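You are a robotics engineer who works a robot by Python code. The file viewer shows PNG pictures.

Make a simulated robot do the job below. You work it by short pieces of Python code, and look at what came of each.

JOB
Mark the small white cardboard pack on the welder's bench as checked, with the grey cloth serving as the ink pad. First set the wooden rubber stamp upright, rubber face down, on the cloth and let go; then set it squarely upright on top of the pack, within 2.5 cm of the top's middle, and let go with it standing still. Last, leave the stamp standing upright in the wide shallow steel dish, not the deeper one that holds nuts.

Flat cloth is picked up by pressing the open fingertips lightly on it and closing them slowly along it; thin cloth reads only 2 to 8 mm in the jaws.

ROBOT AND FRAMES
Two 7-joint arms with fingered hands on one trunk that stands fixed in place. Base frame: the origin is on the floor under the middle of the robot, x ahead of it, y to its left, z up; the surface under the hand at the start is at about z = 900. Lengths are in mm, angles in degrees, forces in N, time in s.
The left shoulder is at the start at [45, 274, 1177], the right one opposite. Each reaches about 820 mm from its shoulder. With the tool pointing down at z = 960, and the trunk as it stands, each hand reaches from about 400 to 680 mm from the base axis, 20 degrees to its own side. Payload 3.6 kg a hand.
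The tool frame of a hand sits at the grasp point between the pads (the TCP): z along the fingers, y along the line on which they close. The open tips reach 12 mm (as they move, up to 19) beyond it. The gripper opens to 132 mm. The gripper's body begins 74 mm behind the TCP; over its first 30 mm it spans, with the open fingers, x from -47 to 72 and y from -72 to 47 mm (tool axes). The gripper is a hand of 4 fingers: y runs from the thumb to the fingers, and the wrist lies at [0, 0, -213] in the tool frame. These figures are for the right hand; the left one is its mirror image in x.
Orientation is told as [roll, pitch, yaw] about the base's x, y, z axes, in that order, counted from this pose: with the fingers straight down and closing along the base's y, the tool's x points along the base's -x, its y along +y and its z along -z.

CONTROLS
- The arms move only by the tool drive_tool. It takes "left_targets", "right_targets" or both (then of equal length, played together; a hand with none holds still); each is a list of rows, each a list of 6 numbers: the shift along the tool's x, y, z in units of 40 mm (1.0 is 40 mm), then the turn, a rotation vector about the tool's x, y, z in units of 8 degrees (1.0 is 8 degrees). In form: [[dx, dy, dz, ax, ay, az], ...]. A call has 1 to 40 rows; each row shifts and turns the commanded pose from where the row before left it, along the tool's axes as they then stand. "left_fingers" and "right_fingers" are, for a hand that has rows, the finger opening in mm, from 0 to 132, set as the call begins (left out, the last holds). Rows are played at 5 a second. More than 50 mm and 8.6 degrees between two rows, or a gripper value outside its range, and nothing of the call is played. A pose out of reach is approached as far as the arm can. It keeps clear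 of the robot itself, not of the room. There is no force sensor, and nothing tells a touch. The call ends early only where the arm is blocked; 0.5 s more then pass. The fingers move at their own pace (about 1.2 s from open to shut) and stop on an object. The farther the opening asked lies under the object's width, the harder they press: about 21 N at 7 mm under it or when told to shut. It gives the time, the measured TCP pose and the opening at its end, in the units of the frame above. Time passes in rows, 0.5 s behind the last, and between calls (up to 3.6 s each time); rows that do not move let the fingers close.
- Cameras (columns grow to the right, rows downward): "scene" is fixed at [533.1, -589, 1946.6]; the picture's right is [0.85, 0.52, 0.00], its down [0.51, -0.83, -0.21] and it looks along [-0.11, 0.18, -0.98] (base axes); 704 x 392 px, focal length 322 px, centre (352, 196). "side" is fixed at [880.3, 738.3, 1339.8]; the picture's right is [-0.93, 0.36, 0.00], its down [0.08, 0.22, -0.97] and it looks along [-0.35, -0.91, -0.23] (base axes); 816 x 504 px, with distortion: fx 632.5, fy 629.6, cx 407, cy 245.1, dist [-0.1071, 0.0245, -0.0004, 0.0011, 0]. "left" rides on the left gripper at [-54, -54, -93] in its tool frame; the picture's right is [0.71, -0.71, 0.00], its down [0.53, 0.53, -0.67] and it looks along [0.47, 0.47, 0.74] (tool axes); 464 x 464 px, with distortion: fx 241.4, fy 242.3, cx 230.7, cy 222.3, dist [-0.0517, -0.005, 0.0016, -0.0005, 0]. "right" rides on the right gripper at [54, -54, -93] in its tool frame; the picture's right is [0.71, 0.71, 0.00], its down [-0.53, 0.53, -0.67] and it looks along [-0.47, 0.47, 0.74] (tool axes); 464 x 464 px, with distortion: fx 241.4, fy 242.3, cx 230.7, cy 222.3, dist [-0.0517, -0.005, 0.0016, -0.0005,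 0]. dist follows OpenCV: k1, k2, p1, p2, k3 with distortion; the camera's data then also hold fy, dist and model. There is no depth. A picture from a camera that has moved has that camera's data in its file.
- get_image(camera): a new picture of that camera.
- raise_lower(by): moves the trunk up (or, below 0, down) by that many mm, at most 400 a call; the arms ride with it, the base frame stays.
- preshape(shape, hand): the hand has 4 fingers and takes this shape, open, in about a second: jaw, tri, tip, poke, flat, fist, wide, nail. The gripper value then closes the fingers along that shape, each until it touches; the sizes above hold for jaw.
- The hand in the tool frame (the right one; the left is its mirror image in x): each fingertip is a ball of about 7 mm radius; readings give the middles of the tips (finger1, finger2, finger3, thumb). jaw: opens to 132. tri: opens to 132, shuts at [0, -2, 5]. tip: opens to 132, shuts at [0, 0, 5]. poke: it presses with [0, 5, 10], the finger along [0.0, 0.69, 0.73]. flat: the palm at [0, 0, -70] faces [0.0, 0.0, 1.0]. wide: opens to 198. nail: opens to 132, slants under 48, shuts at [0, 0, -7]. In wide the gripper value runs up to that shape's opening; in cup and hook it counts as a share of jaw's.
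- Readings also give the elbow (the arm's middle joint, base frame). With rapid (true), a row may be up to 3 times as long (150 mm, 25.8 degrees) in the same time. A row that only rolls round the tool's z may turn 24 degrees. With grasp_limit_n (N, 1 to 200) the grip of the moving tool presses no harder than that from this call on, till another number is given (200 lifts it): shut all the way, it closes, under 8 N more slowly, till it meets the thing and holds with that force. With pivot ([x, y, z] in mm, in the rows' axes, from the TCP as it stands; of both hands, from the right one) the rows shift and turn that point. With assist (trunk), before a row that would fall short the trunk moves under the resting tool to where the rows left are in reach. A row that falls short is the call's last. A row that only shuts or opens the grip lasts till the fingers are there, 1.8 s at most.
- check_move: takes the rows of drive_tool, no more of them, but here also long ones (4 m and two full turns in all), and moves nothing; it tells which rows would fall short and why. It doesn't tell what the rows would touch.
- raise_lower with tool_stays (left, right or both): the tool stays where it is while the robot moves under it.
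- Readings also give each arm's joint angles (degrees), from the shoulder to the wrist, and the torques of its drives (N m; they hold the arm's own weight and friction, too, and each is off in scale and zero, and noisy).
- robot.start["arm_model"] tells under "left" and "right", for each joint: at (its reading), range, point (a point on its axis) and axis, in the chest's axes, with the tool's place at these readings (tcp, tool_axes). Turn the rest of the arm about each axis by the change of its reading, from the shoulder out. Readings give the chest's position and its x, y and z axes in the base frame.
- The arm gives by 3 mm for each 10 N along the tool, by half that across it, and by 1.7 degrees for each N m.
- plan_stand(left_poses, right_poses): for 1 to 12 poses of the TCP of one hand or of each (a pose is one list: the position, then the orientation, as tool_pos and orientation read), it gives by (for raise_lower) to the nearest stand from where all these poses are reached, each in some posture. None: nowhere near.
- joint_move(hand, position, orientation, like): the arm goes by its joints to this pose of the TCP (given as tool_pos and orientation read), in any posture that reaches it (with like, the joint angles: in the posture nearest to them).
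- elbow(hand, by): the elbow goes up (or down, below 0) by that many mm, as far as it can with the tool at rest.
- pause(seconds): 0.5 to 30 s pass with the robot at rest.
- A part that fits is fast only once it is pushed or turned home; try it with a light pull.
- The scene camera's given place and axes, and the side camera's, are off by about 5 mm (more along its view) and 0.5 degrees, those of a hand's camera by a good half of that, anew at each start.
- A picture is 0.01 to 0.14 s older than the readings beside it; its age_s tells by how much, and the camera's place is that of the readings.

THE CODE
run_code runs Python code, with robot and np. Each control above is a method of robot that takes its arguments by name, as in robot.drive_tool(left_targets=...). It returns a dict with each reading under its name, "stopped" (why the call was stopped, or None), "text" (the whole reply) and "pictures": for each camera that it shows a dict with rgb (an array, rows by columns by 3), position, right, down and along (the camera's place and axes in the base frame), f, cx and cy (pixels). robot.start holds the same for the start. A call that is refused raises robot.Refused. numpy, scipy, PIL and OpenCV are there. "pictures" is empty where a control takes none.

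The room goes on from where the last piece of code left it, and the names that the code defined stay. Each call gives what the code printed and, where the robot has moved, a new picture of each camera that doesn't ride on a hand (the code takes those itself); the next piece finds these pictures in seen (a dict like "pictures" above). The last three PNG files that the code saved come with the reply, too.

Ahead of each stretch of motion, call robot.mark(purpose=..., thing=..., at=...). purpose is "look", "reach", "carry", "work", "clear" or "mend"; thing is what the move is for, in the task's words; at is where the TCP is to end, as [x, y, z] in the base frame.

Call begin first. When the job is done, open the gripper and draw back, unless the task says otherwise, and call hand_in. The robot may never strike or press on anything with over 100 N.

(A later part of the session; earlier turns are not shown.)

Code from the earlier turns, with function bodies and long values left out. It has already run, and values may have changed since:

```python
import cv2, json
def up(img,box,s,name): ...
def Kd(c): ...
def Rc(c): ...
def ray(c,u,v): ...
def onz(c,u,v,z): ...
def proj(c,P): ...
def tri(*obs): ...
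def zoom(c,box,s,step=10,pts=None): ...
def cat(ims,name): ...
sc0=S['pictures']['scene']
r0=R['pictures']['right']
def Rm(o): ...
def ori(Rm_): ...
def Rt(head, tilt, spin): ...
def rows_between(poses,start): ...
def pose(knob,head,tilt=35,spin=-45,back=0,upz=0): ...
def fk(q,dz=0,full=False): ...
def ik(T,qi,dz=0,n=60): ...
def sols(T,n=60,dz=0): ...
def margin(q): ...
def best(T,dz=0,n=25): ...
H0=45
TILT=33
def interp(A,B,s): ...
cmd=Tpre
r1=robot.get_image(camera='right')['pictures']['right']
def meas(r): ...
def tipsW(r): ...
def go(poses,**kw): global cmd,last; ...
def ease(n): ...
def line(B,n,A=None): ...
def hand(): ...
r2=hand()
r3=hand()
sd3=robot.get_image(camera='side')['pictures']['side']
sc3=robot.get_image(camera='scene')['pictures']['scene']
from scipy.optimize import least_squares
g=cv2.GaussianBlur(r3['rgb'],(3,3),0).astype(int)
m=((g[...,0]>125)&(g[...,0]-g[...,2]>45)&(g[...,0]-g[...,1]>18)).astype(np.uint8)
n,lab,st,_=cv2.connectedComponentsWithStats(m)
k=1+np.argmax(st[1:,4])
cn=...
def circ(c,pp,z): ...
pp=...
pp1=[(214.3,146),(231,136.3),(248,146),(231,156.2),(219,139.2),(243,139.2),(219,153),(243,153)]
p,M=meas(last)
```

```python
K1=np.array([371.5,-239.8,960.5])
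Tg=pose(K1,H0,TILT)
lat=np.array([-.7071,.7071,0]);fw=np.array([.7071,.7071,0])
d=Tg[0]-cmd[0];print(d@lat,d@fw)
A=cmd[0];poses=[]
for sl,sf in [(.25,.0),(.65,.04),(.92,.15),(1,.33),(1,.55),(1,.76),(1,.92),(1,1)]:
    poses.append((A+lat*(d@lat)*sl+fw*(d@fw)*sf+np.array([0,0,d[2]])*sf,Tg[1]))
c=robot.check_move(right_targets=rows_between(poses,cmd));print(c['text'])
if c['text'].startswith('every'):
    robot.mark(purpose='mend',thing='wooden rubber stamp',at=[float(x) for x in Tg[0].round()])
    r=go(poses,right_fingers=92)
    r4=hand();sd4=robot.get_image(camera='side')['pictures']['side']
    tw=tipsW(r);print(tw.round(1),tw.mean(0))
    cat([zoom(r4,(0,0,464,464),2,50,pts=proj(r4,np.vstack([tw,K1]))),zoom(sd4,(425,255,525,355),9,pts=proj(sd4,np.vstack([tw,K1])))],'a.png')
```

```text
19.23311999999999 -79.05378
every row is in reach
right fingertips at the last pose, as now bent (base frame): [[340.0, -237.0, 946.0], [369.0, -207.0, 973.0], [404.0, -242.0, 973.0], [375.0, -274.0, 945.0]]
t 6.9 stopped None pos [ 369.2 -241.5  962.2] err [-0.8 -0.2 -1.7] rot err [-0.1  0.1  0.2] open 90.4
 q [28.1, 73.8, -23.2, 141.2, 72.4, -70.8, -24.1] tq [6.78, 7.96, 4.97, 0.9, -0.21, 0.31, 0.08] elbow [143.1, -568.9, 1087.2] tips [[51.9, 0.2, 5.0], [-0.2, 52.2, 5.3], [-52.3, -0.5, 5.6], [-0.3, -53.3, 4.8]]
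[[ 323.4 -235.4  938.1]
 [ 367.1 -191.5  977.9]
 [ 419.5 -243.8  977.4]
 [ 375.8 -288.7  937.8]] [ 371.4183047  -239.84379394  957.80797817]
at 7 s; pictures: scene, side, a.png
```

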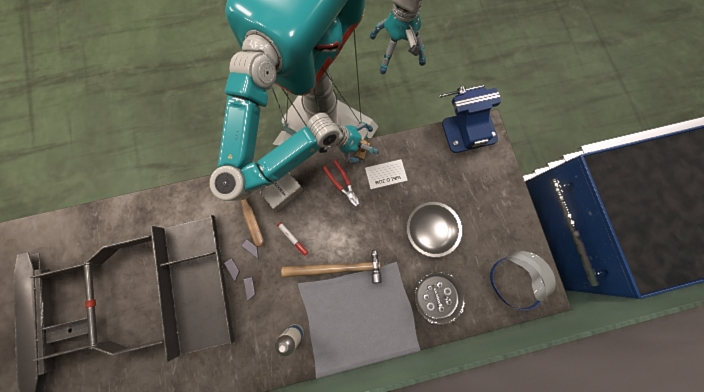

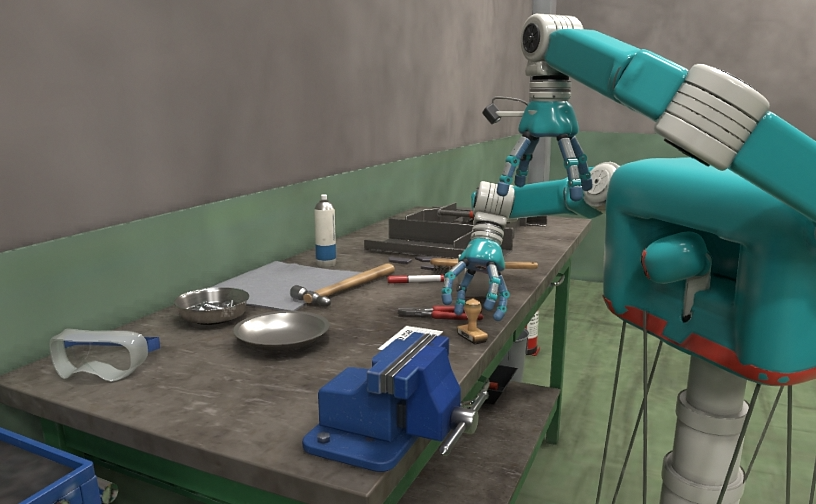

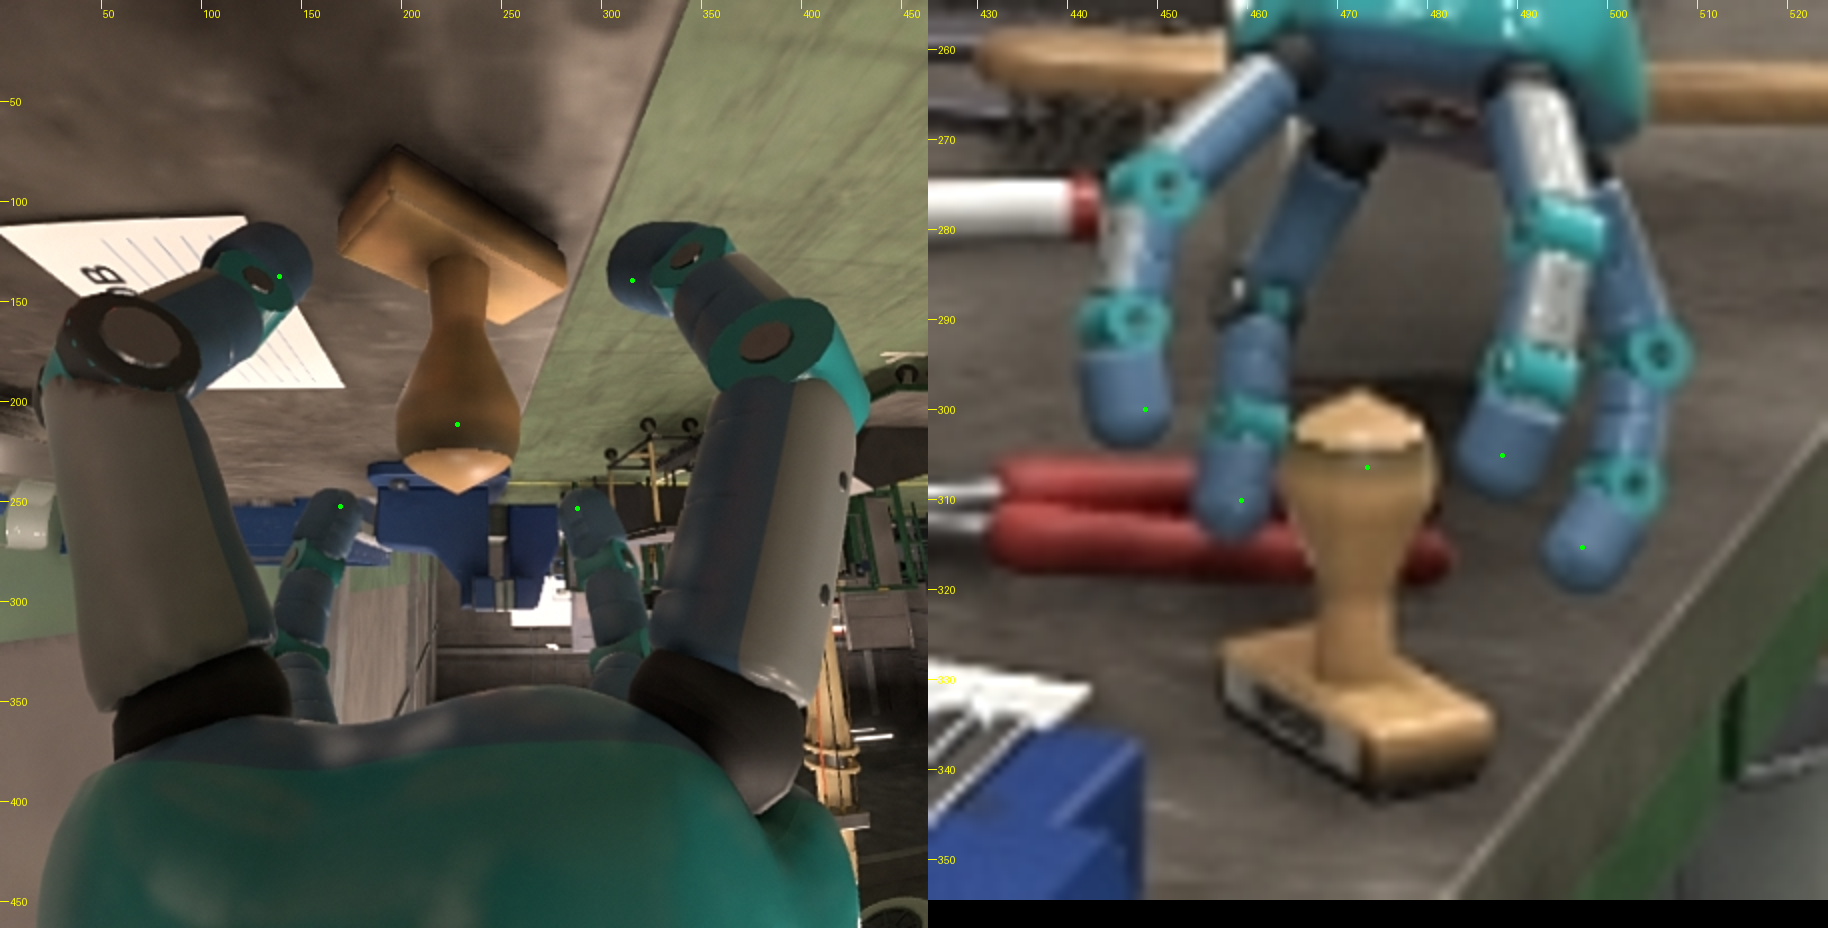

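```python
ref_open=(r4,meas(last))
robot.mark(purpose='reach',thing='wooden rubber stamp',at=[float(x) for x in Tg[0].round()])
r=go([cmd],right_fingers=0,grasp_limit_n=7)
r5=hand();sd5=robot.get_image(camera='side')['pictures']['side']
tw=tipsW(r);print(tw.round(1),tw.mean(0))
cat([zoom(r5,(110,40,350,300),4,20),zoom(sd5,(425,255,525,355),9)],'a.png')
```

```text
t 10.1 stopped None pos [ 369.3 -241.4  962.1] err [-0.7 -0.1 -1.8] rot err [-0.1  0.1  0.2] open 26.5
 q [28.2, 73.7, -23.3, 141.2, 72.4, -70.9, -24.1] tq [7.34, 7.24, 5.07, 0.66, -0.13, 0.3, 0.05] elbow [143.1, -568.9, 1087.2] tips [[20.6, -0.2, 4.4], [-0.1, 17.5, 4.5], [-19.0, 0.6, 5.5], [0.1, -19.8, 4.4]]
[[ 352.1 -238.3  950.4]
 [ 369.7 -223.6  965.1]
 [ 388.8 -240.2  965. ]
 [ 372.5 -257.9  950.8]] [ 370.7721655  -240.00145611  957.81602653]
at 10 s; pictures: scene, side, a.png
```

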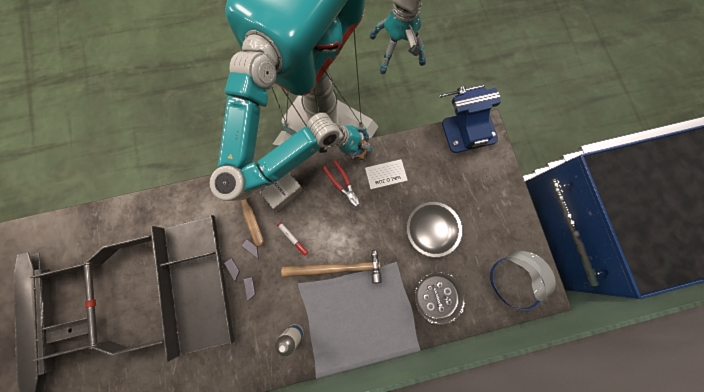

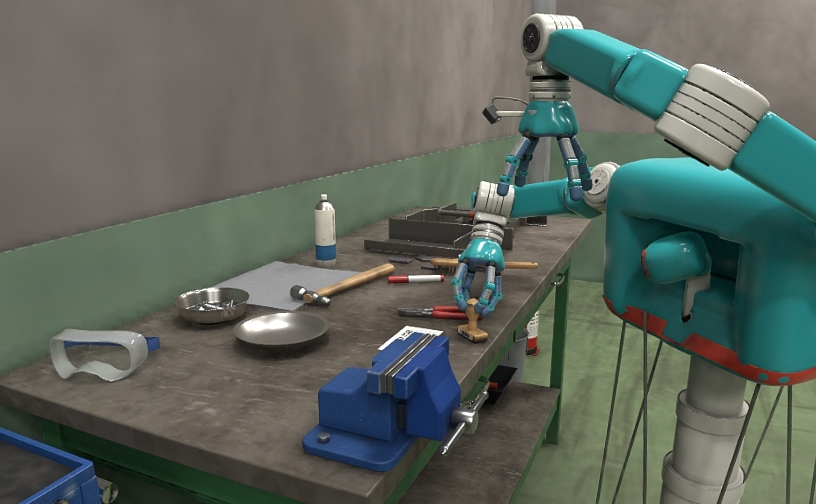

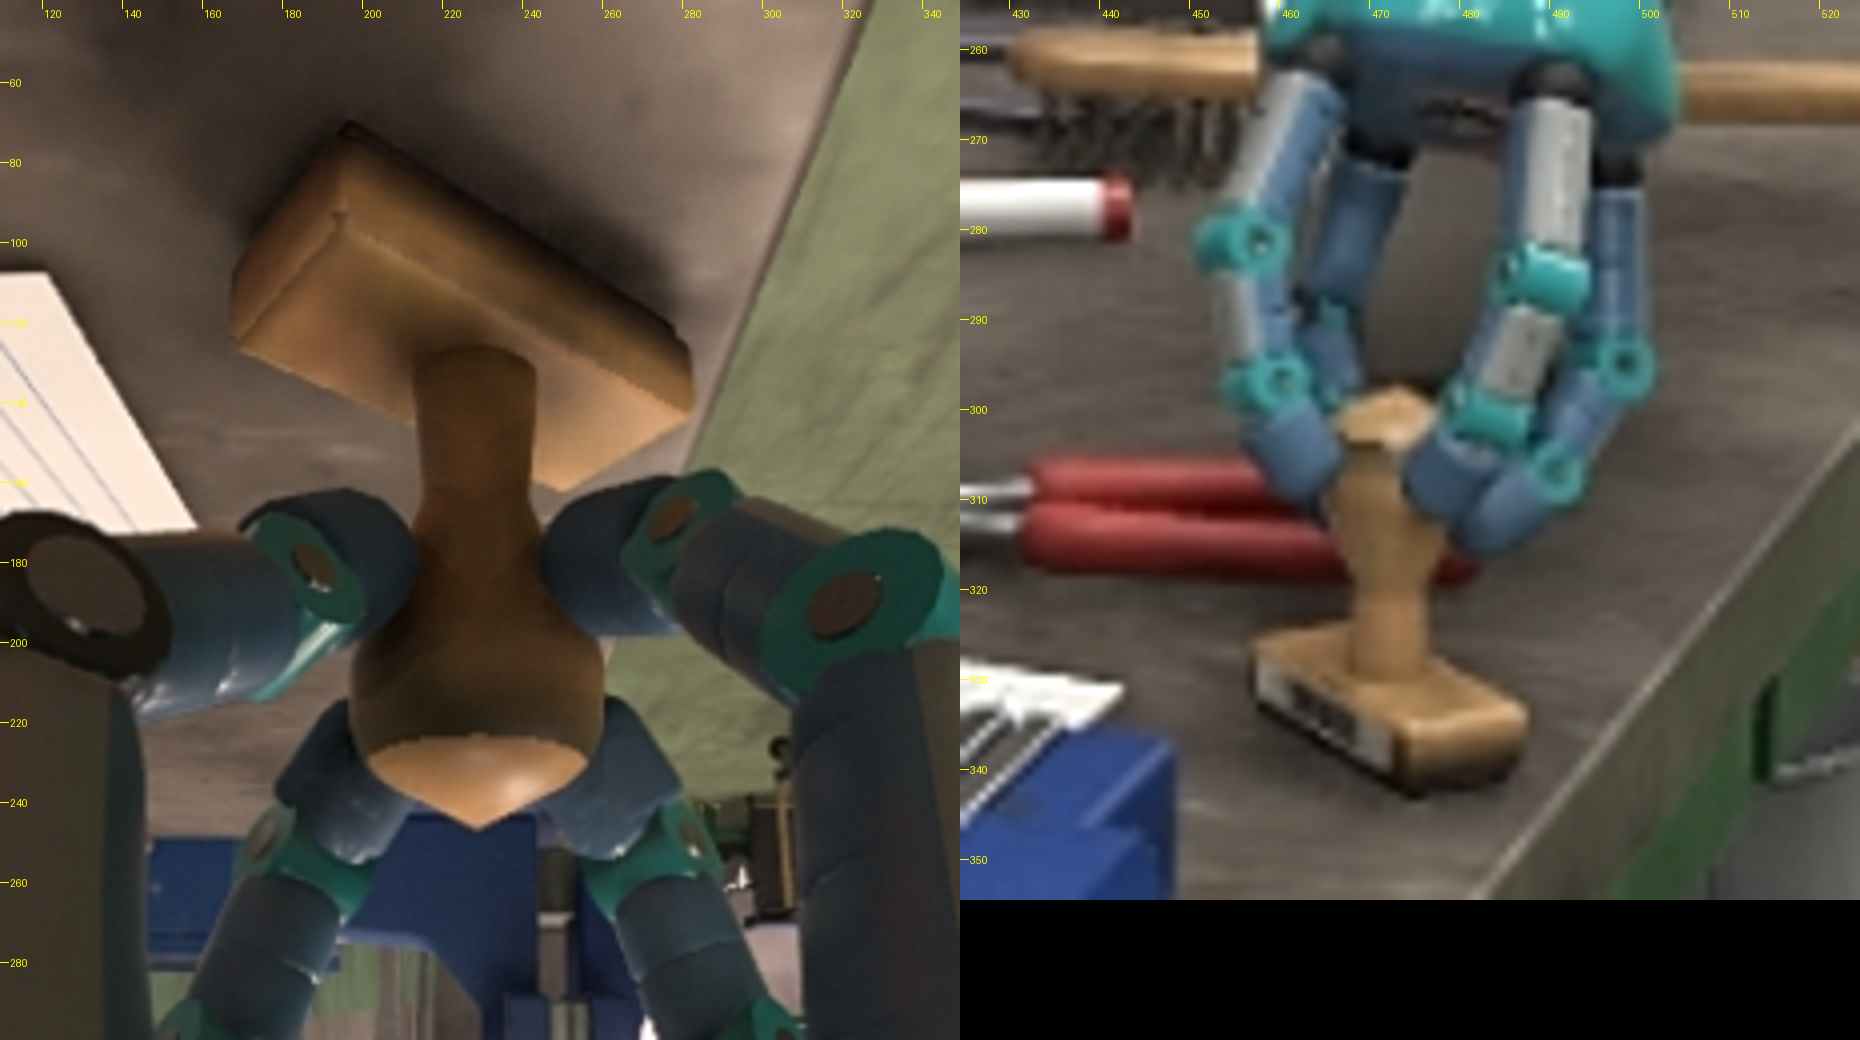

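```python
ref_held=(r5,meas(last))
def ss(x): x=np.clip(x,0,1); return x*x*(3-2*x)
def carry(Ka,ha,Kb,hb,zc,N,a=.12,b=.92,up=.3,dn=.72,bow=(0,0)):
    Ka=np.array(Ka,float);Kb=np.array(Kb,float);out=[]
    for i in range(1,N+1):
        s=i/N;h=ss((s-a)/(b-a));K=Ka+(Kb-Ka)*h
        K[:2]+=np.array(bow)*4*h*(1-h)
        K[2]=Ka[2]+(zc-Ka[2])*ss(s/up)+(Kb[2]-zc)*ss((s-dn)/(1-dn))
        out.append(pose(K,ha+(hb-ha)*h,TILT))
    return out
def chk(poses):
    rows=rows_between(poses,cmd);a=np.array(rows)
    c=robot.check_move(right_targets=rows)
    print('max step',(np.linalg.norm(a[:,:3],axis=1).max()*40).round(1),(np.linalg.norm(a[:,3:],axis=1).max()*8).round(1),c['text'].split('\n')[0])
    return c['text'].startswith('every')
KC=np.array([555,-705,960.5]);HC=-36
poses=carry(K1,H0,KC+[0,0,16],HC,1025,24)
ok=chk(poses+[pose(KC,HC,TILT)])
if ok:
    robot.mark(purpose='carry',thing='wooden rubber stamp to the grey cloth',at=[float(x) for x in pose(KC,HC,TILT)[0].round()])
    r=go(poses)
    r6=hand();sd6=robot.get_image(camera='side')['pictures']['side']
    u,v=proj(sd6,KC)[0].astype(int)
    cat([zoom(r6,(110,20,350,280),4,20),zoom(sd6,(u-50,v-45,u+50,v+55),9)],'a.png')
    zoom(r6,(0,0,464,464),2,50).save('b.png')
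```

```text
max step 38.8 6.3 every row is in reach
t 16.1 stopped None pos [ 552.9 -705.1  979.8] err [-0.3 -1.4 -0.1] rot err [-0.1 -0.  -0.1] open 26.6
 q [42.2, 72.2, -21.5, 59.5, 57.9, -69.9, -18.4] tq [11.1, 11.48, 4.9, 1.38, -0.22, 0.32, 0.1] elbow [183.8, -554.3, 1119.8] tips [[18.8, 0.5, 4.9], [-0.1, 17.5, 4.5], [-19.0, 0.6, 5.5], [0.1, -19.8, 4.4]]
at 16 s; pictures: scene, side, a.png, b.png
```

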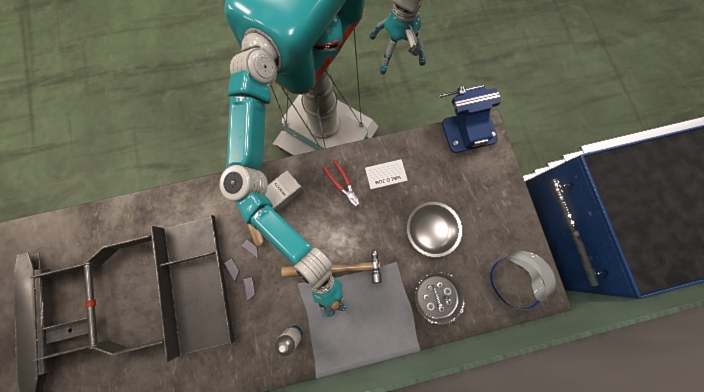

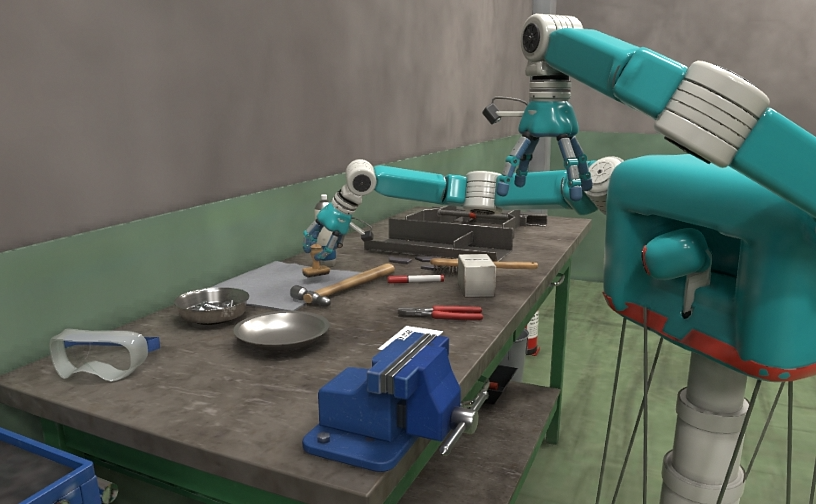

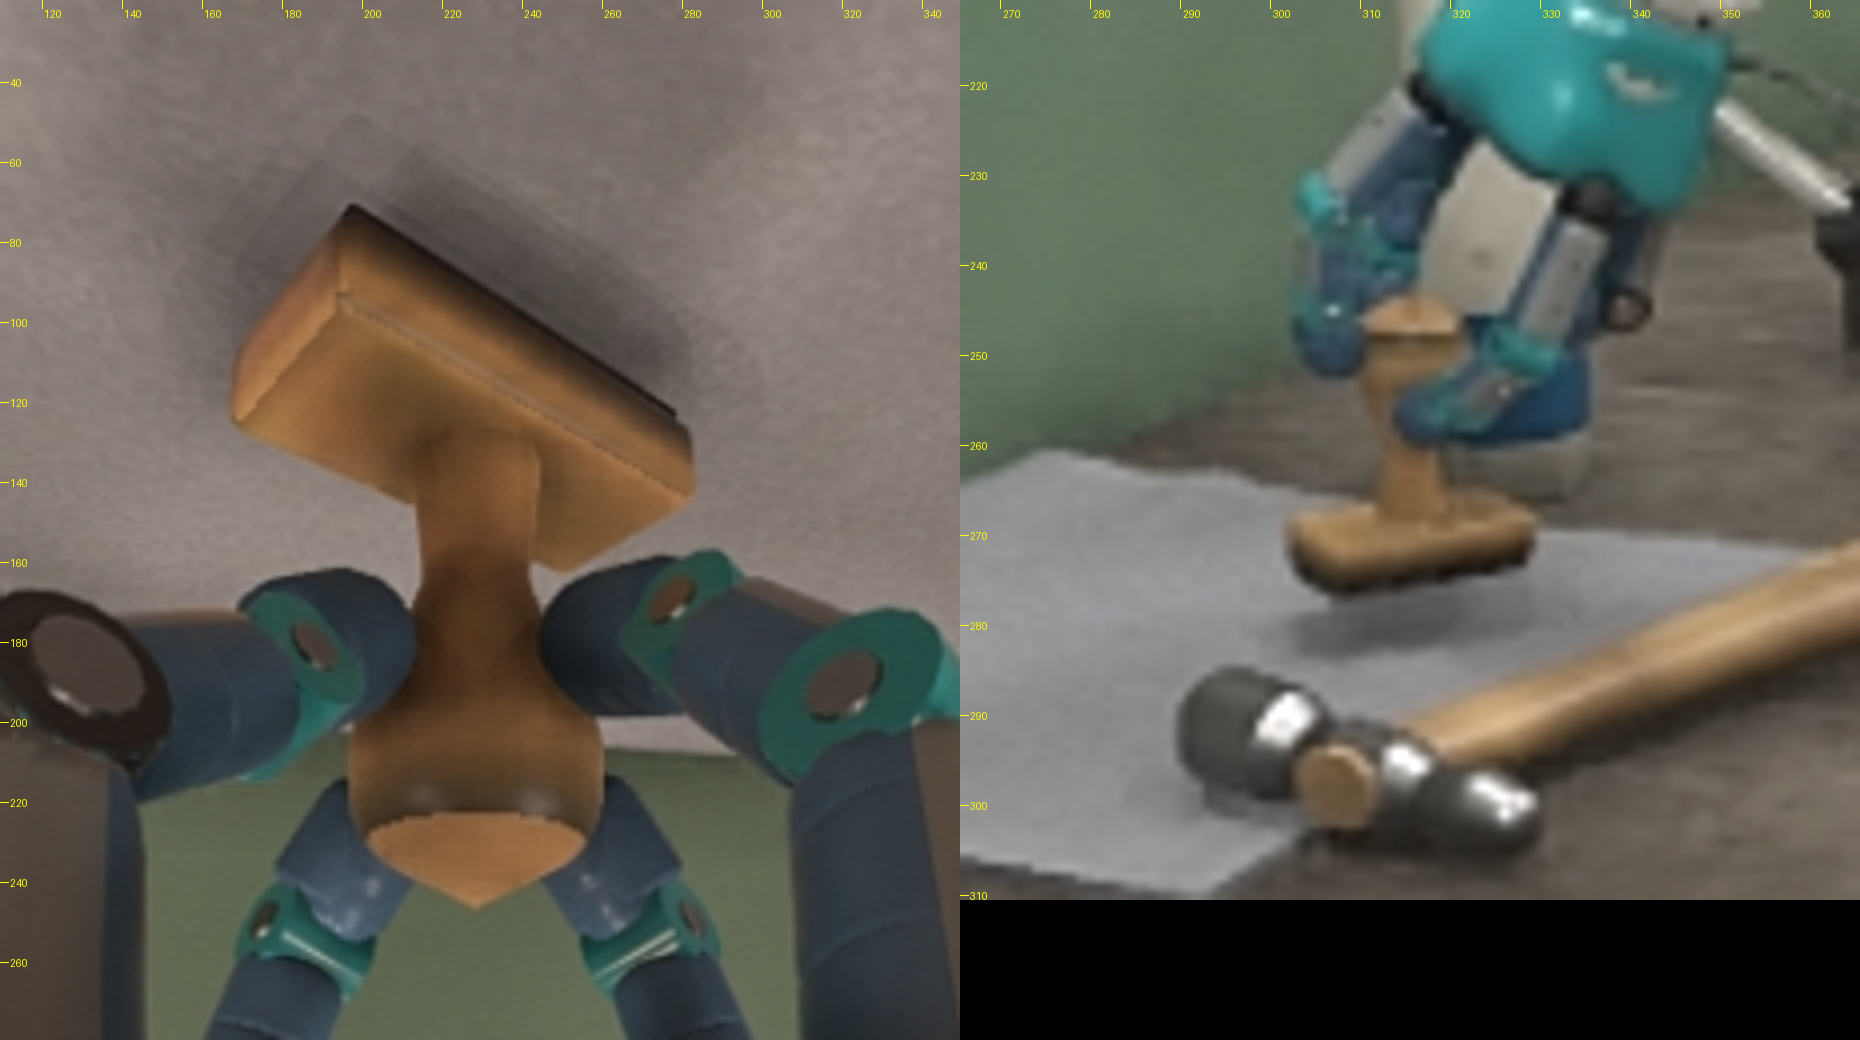

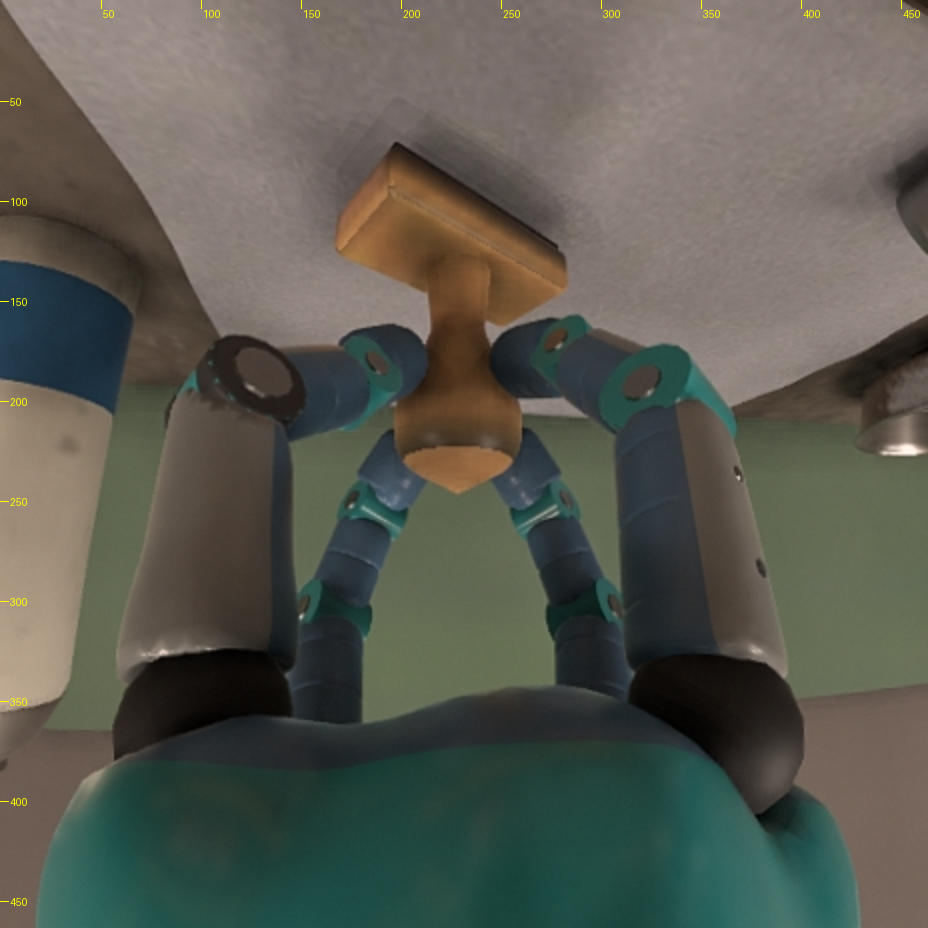

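```python
KC=np.array([555,-705,960.0])
r=go(line(pose(KC,HC,TILT),5))
r7=hand();sd7=robot.get_image(camera='side')['pictures']['side']
u,v=proj(sd7,KC)[0].astype(int)
cat([zoom(r7,(110,20,350,280),4,20),zoom(sd7,(u-50,v-45,u+50,v+55),9)],'a.png')
cat([zoom(r6,(155,55,295,175),6,10),zoom(r7,(155,55,295,175),6,10)],'b.png')
```

```text
t 17.6 stopped None pos [ 553.2 -702.7  965.7] err [-0.   1.   2.3] rot err [-0.  -0.2 -0.1] open 26.4
 q [40.5, 71.6, -21.4, 59.9, 57.4, -68.2, -17.7] tq [8.7, 11.35, 4.0, 1.44, -0.01, -0.16, 0.04] elbow [182.8, -554.0, 1114.8] tips [[18.8, 0.5, 4.9], [-0.1, 17.5, 4.5], [-19.0, 0.6, 5.5], [0.1, -19.8, 4.4]]
at 18 s; pictures: scene, side, a.png, b.png
```

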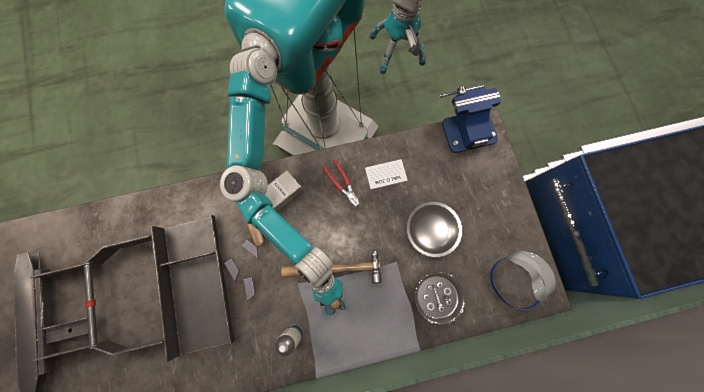

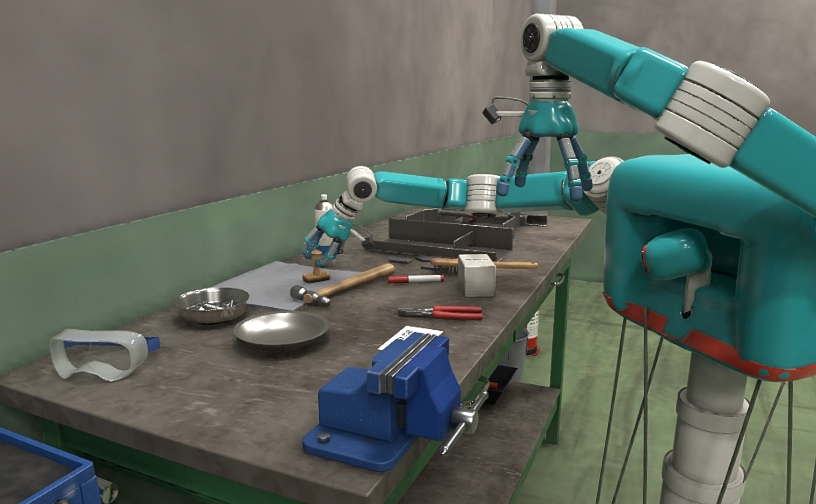

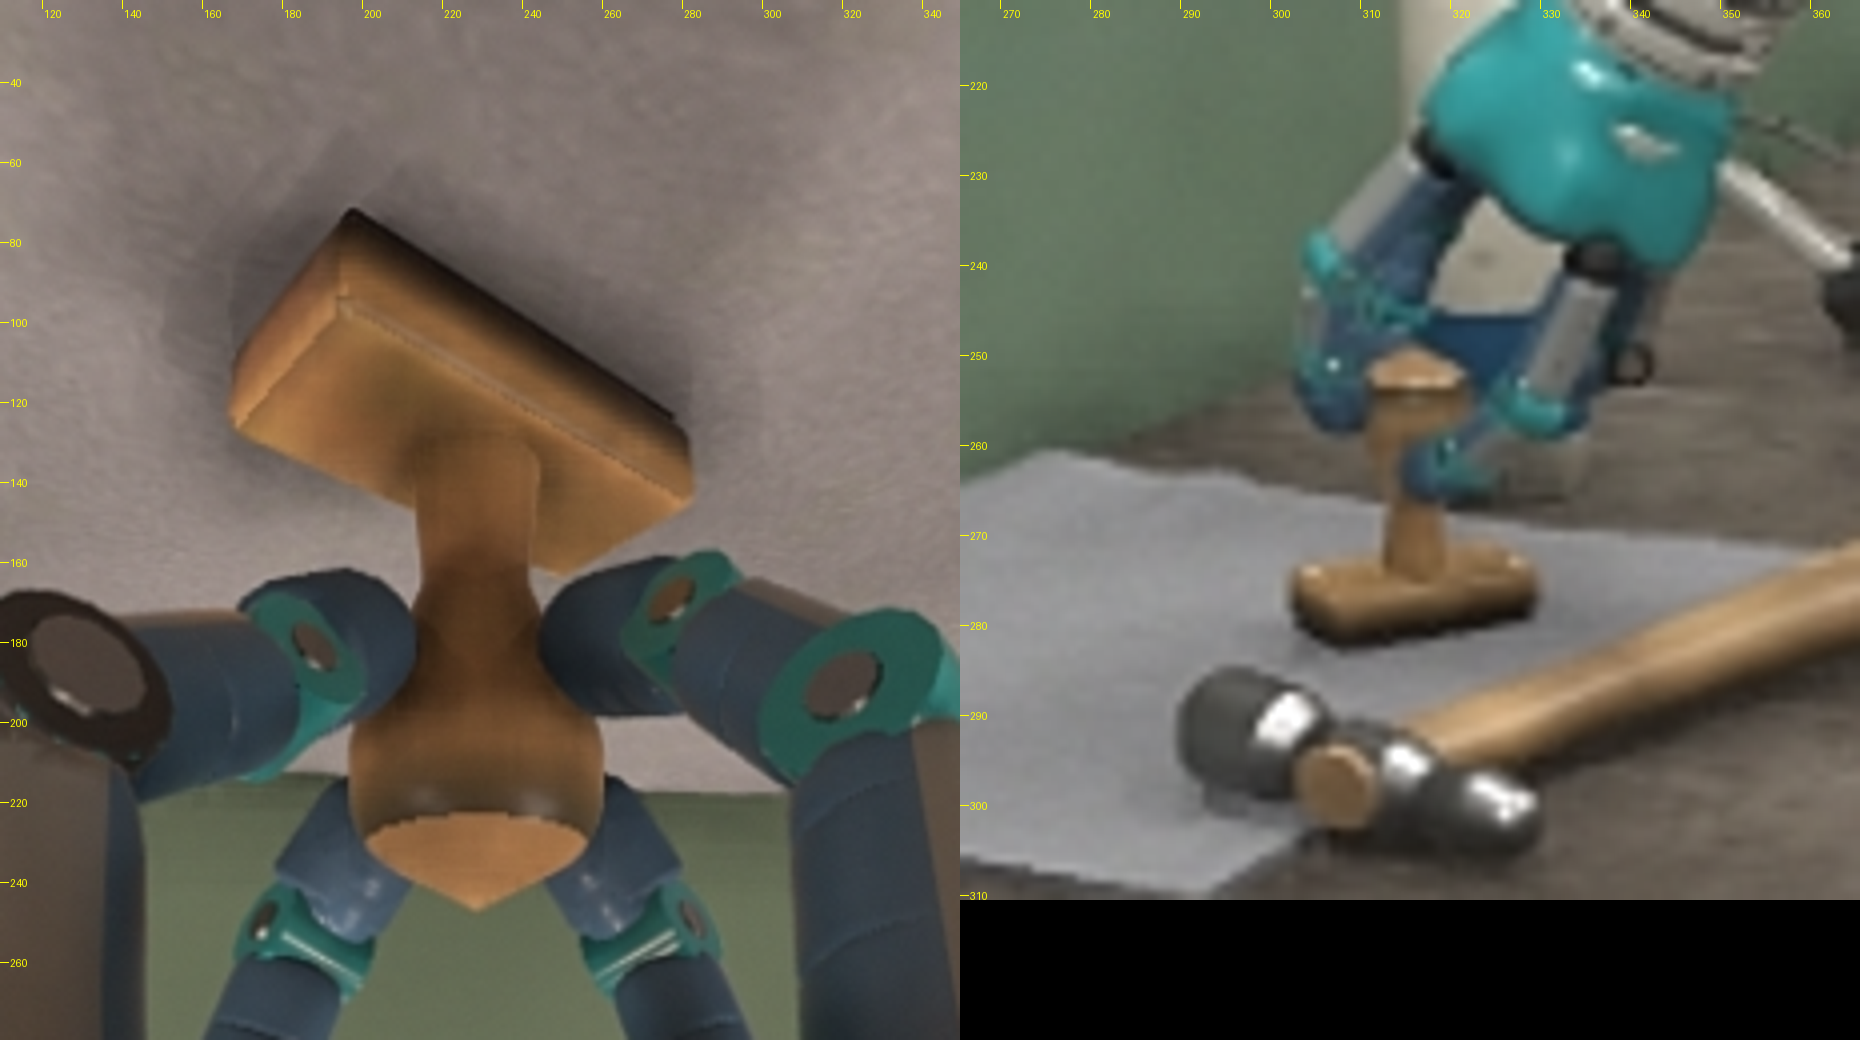

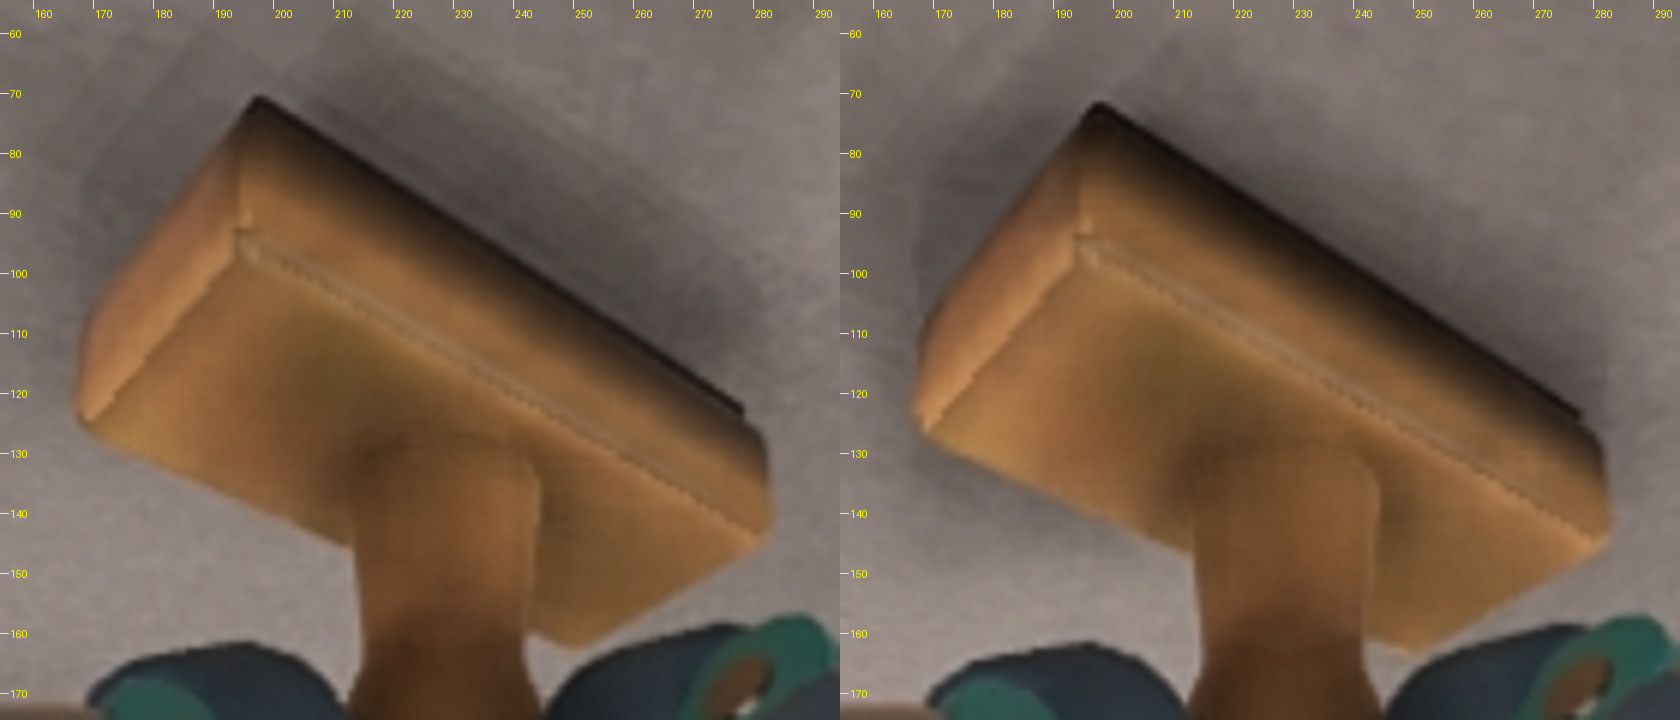

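```python
KC=np.array([555,-705,962.3]);T=pose(KC,HC,TILT)
robot.mark(purpose='clear',thing='wooden rubber stamp on the grey cloth',at=[float(x) for x in T[0].round()])
r=go([cmd,interp(cmd,T,.5)]+[T]*7,right_fingers=85)
r8=hand();sd8=robot.get_image(camera='side')['pictures']['side']
u,v=proj(sd8,KC)[0].astype(int)
cat([zoom(r8,(110,20,350,280),4,20),zoom(sd8,(u-50,v-45,u+50,v+55),9)],'a.png')
sc8=robot.get_image(camera='scene')['pictures']['scene']
cat([zoom(sc8,(250,160,315,220),10),zoom(sd8,(445,245,510,305),10)],'b.png')
```

```text
t 20.8 stopped None pos [ 552.5 -702.8  966. ] err [-0.7  0.9  0.3] rot err [-0.  -0.1 -0.1] open 84.4
 q [40.5, 71.7, -21.4, 60.1, 57.5, -68.5, -17.7] tq [10.58, 12.17, 4.94, 1.62, -0.15, 0.27, 0.02] elbow [183.3, -557.5, 1113.3] tips [[49.0, -0.2, 4.6], [-0.5, 49.0, 5.3], [-49.1, -0.9, 5.1], [0.2, -48.5, 4.1]]
at 21 s; pictures: scene, side, a.png, b.png
```

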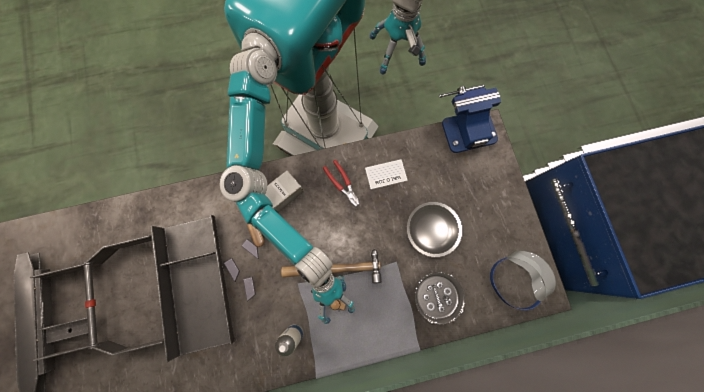

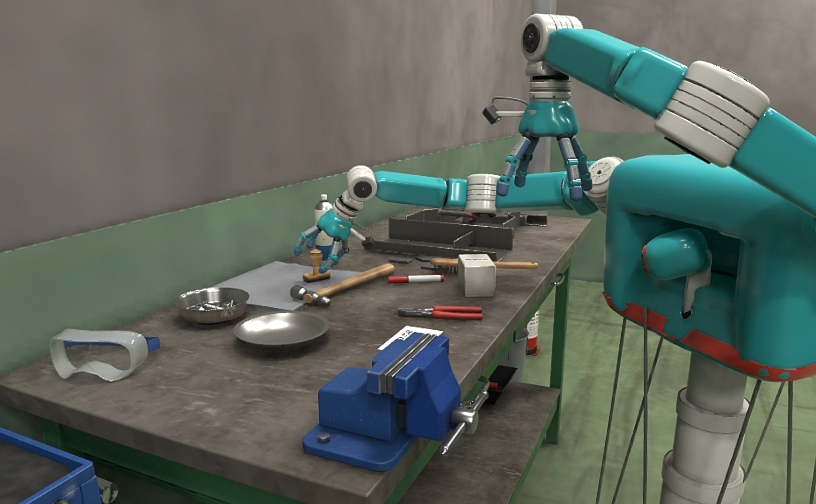

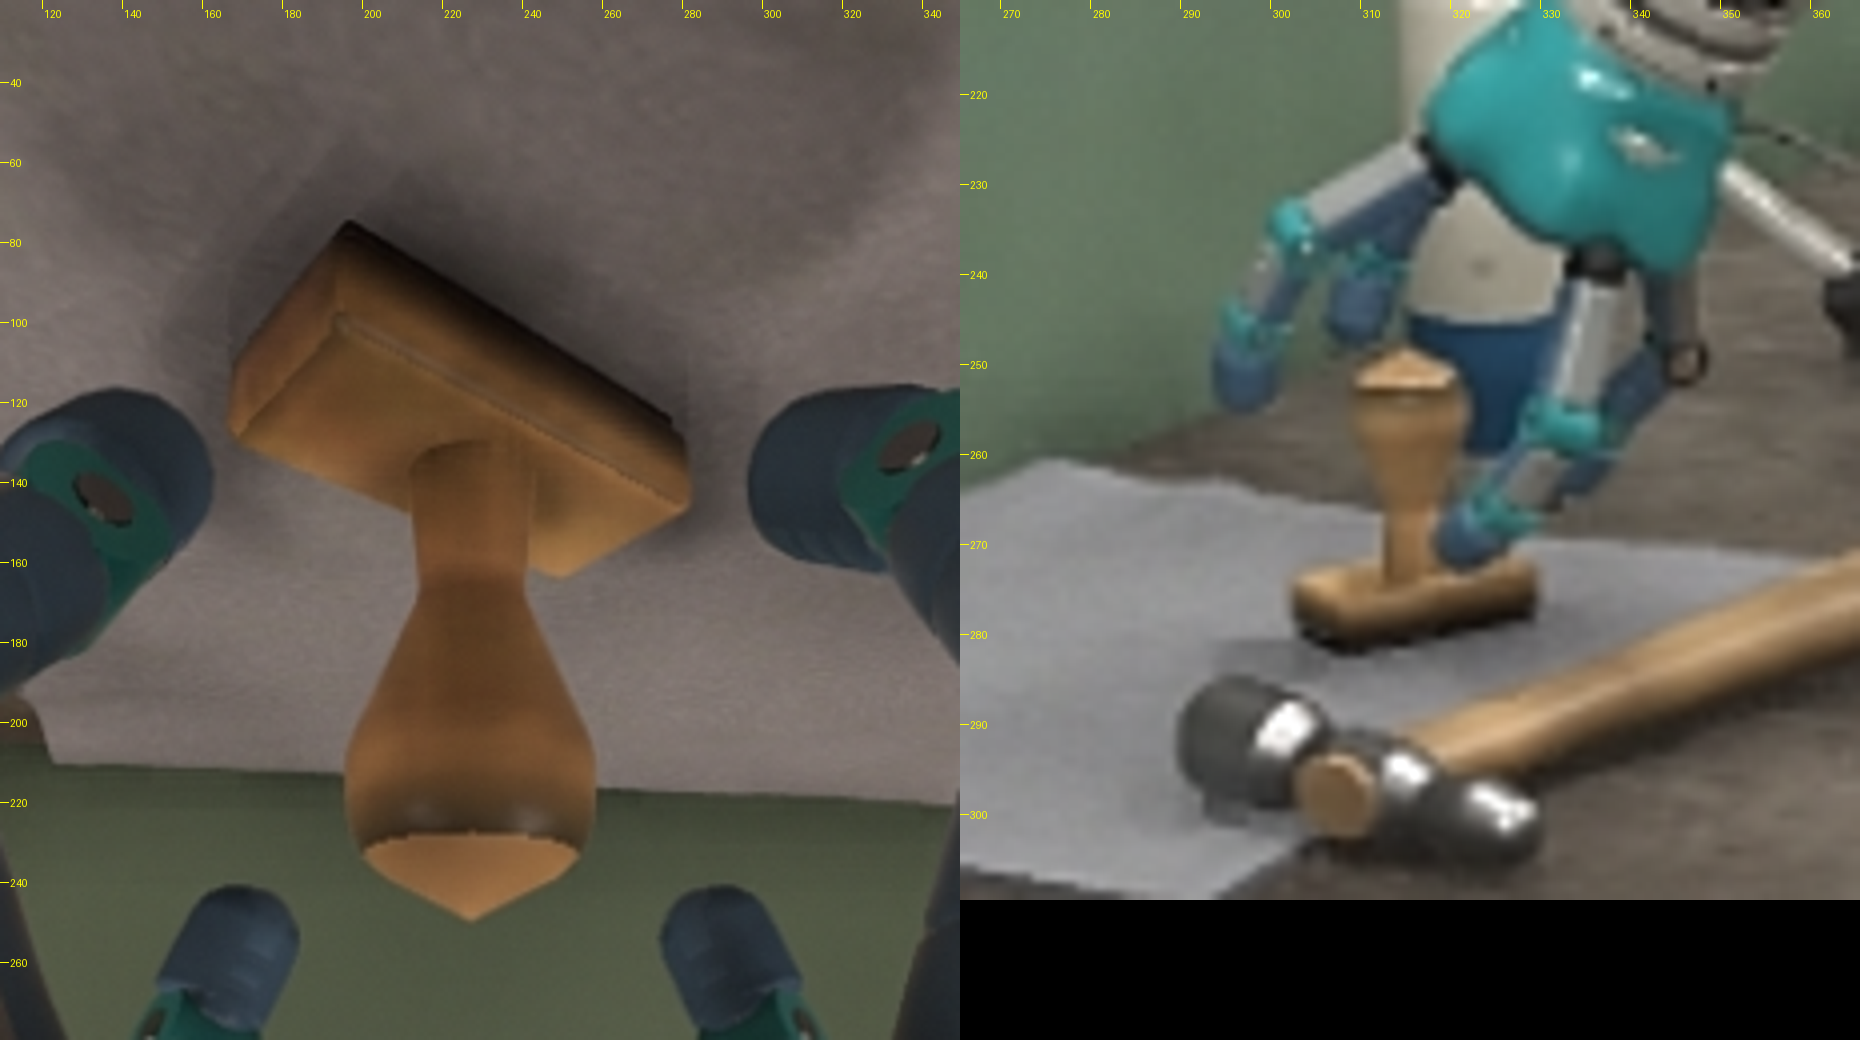

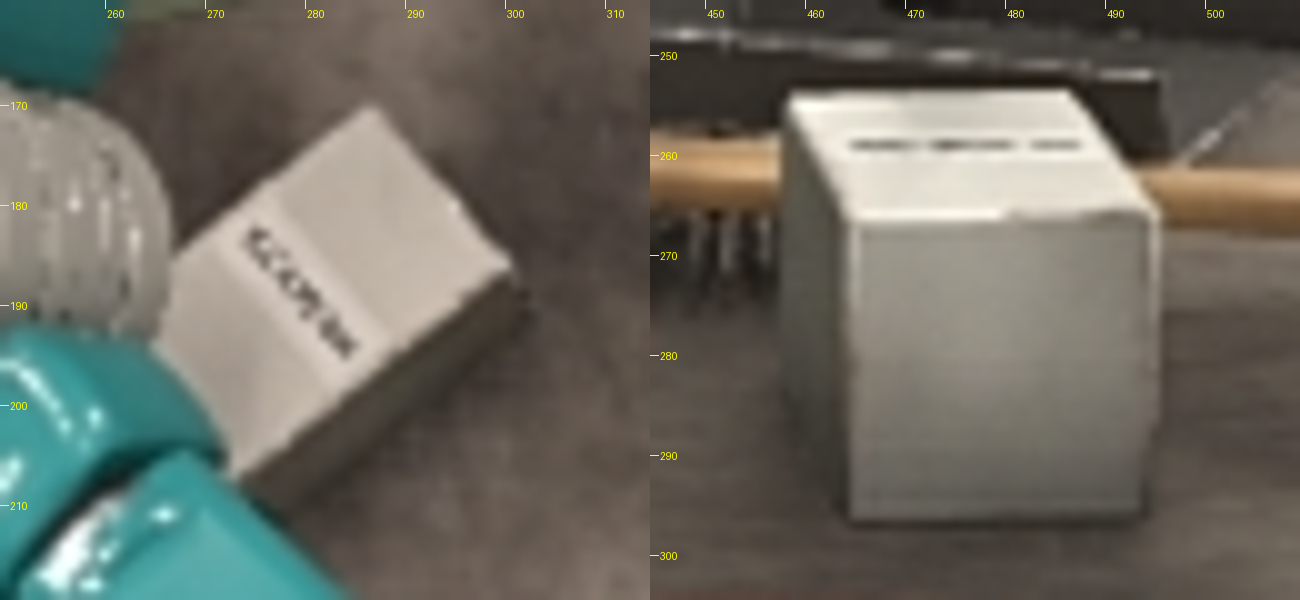

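```python
off=np.array([11.5,-1,0])
C=np.array([onz(sc0,u,v,970.5)+off for u,v in [(258.8,191.7),(272.5,208.3),(301,186),(286.5,169.7)]]);print(C.round(1),C.mean(0))
print(proj(sd8,C).round(1))
print('r0',onz(r0,207.5,55.3,970.5),onz(r0,264.3,21.5,970.5))
ax=(C[2]-C[1]+C[3]-C[0])/2;print('pack axis',np.degrees(np.arctan2(ax[1],ax[0])),np.linalg.norm(ax))
a,b=onz(r8,196.3,74.5,904),onz(r8,277,124,904);print('stamp axis',a,b,np.degrees(np.arctan2(*(b-a)[[1,0]])))
robot.mark(purpose='reach',thing='wooden rubber stamp',at=[float(x) for x in cmd[0].round()])
r=go([cmd],right_fingers=0,grasp_limit_n=7)
r9=hand()
cat([zoom(r8,(140,50,320,260),5,10),zoom(r9,(140,50,320,260),5,10)],'a.png')
```

```text
[[ 178.6 -546.8  970.5]
 [ 244.7 -567.9  970.5]
 [ 280.6 -463.1  970.5]
 [ 212.3 -442.7  970.5]] [ 229.03550744 -505.11764293  970.5       ]
[[487.2 253.4]
 [458.2 253.8]
 [464.2 266.2]
 [496.1 265.5]]
r0 [ 275.95980176 -464.06264242  970.5       ] [ 210.1136385  -443.00553219  970.5       ]
pack axis 71.57216430363528 110.08685467348222
stamp axis [ 523.81071677 -702.54293158  904.        ] [ 580.39594589 -687.79795837  904.        ] 14.605333650397206
t 23.5 stopped None pos [ 552.5 -702.8  966.1] err [-0.7  0.9  0.4] rot err [-0.  -0.1 -0.1] open 24.2
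 q [40.5, 71.7, -21.4, 60.1, 57.5, -68.5, -17.7] tq [10.34, 11.73, 4.97, 1.4, -0.13, 0.25, 0.03] elbow [183.3, -557.5, 1113.3] tips [[19.1, 0.1, 6.6], [0.3, 21.0, 5.8], [-20.6, -0.7, 4.9], [-0.2, -19.3, 5.9]]
at 24 s; pictures: scene, side, a.png
```

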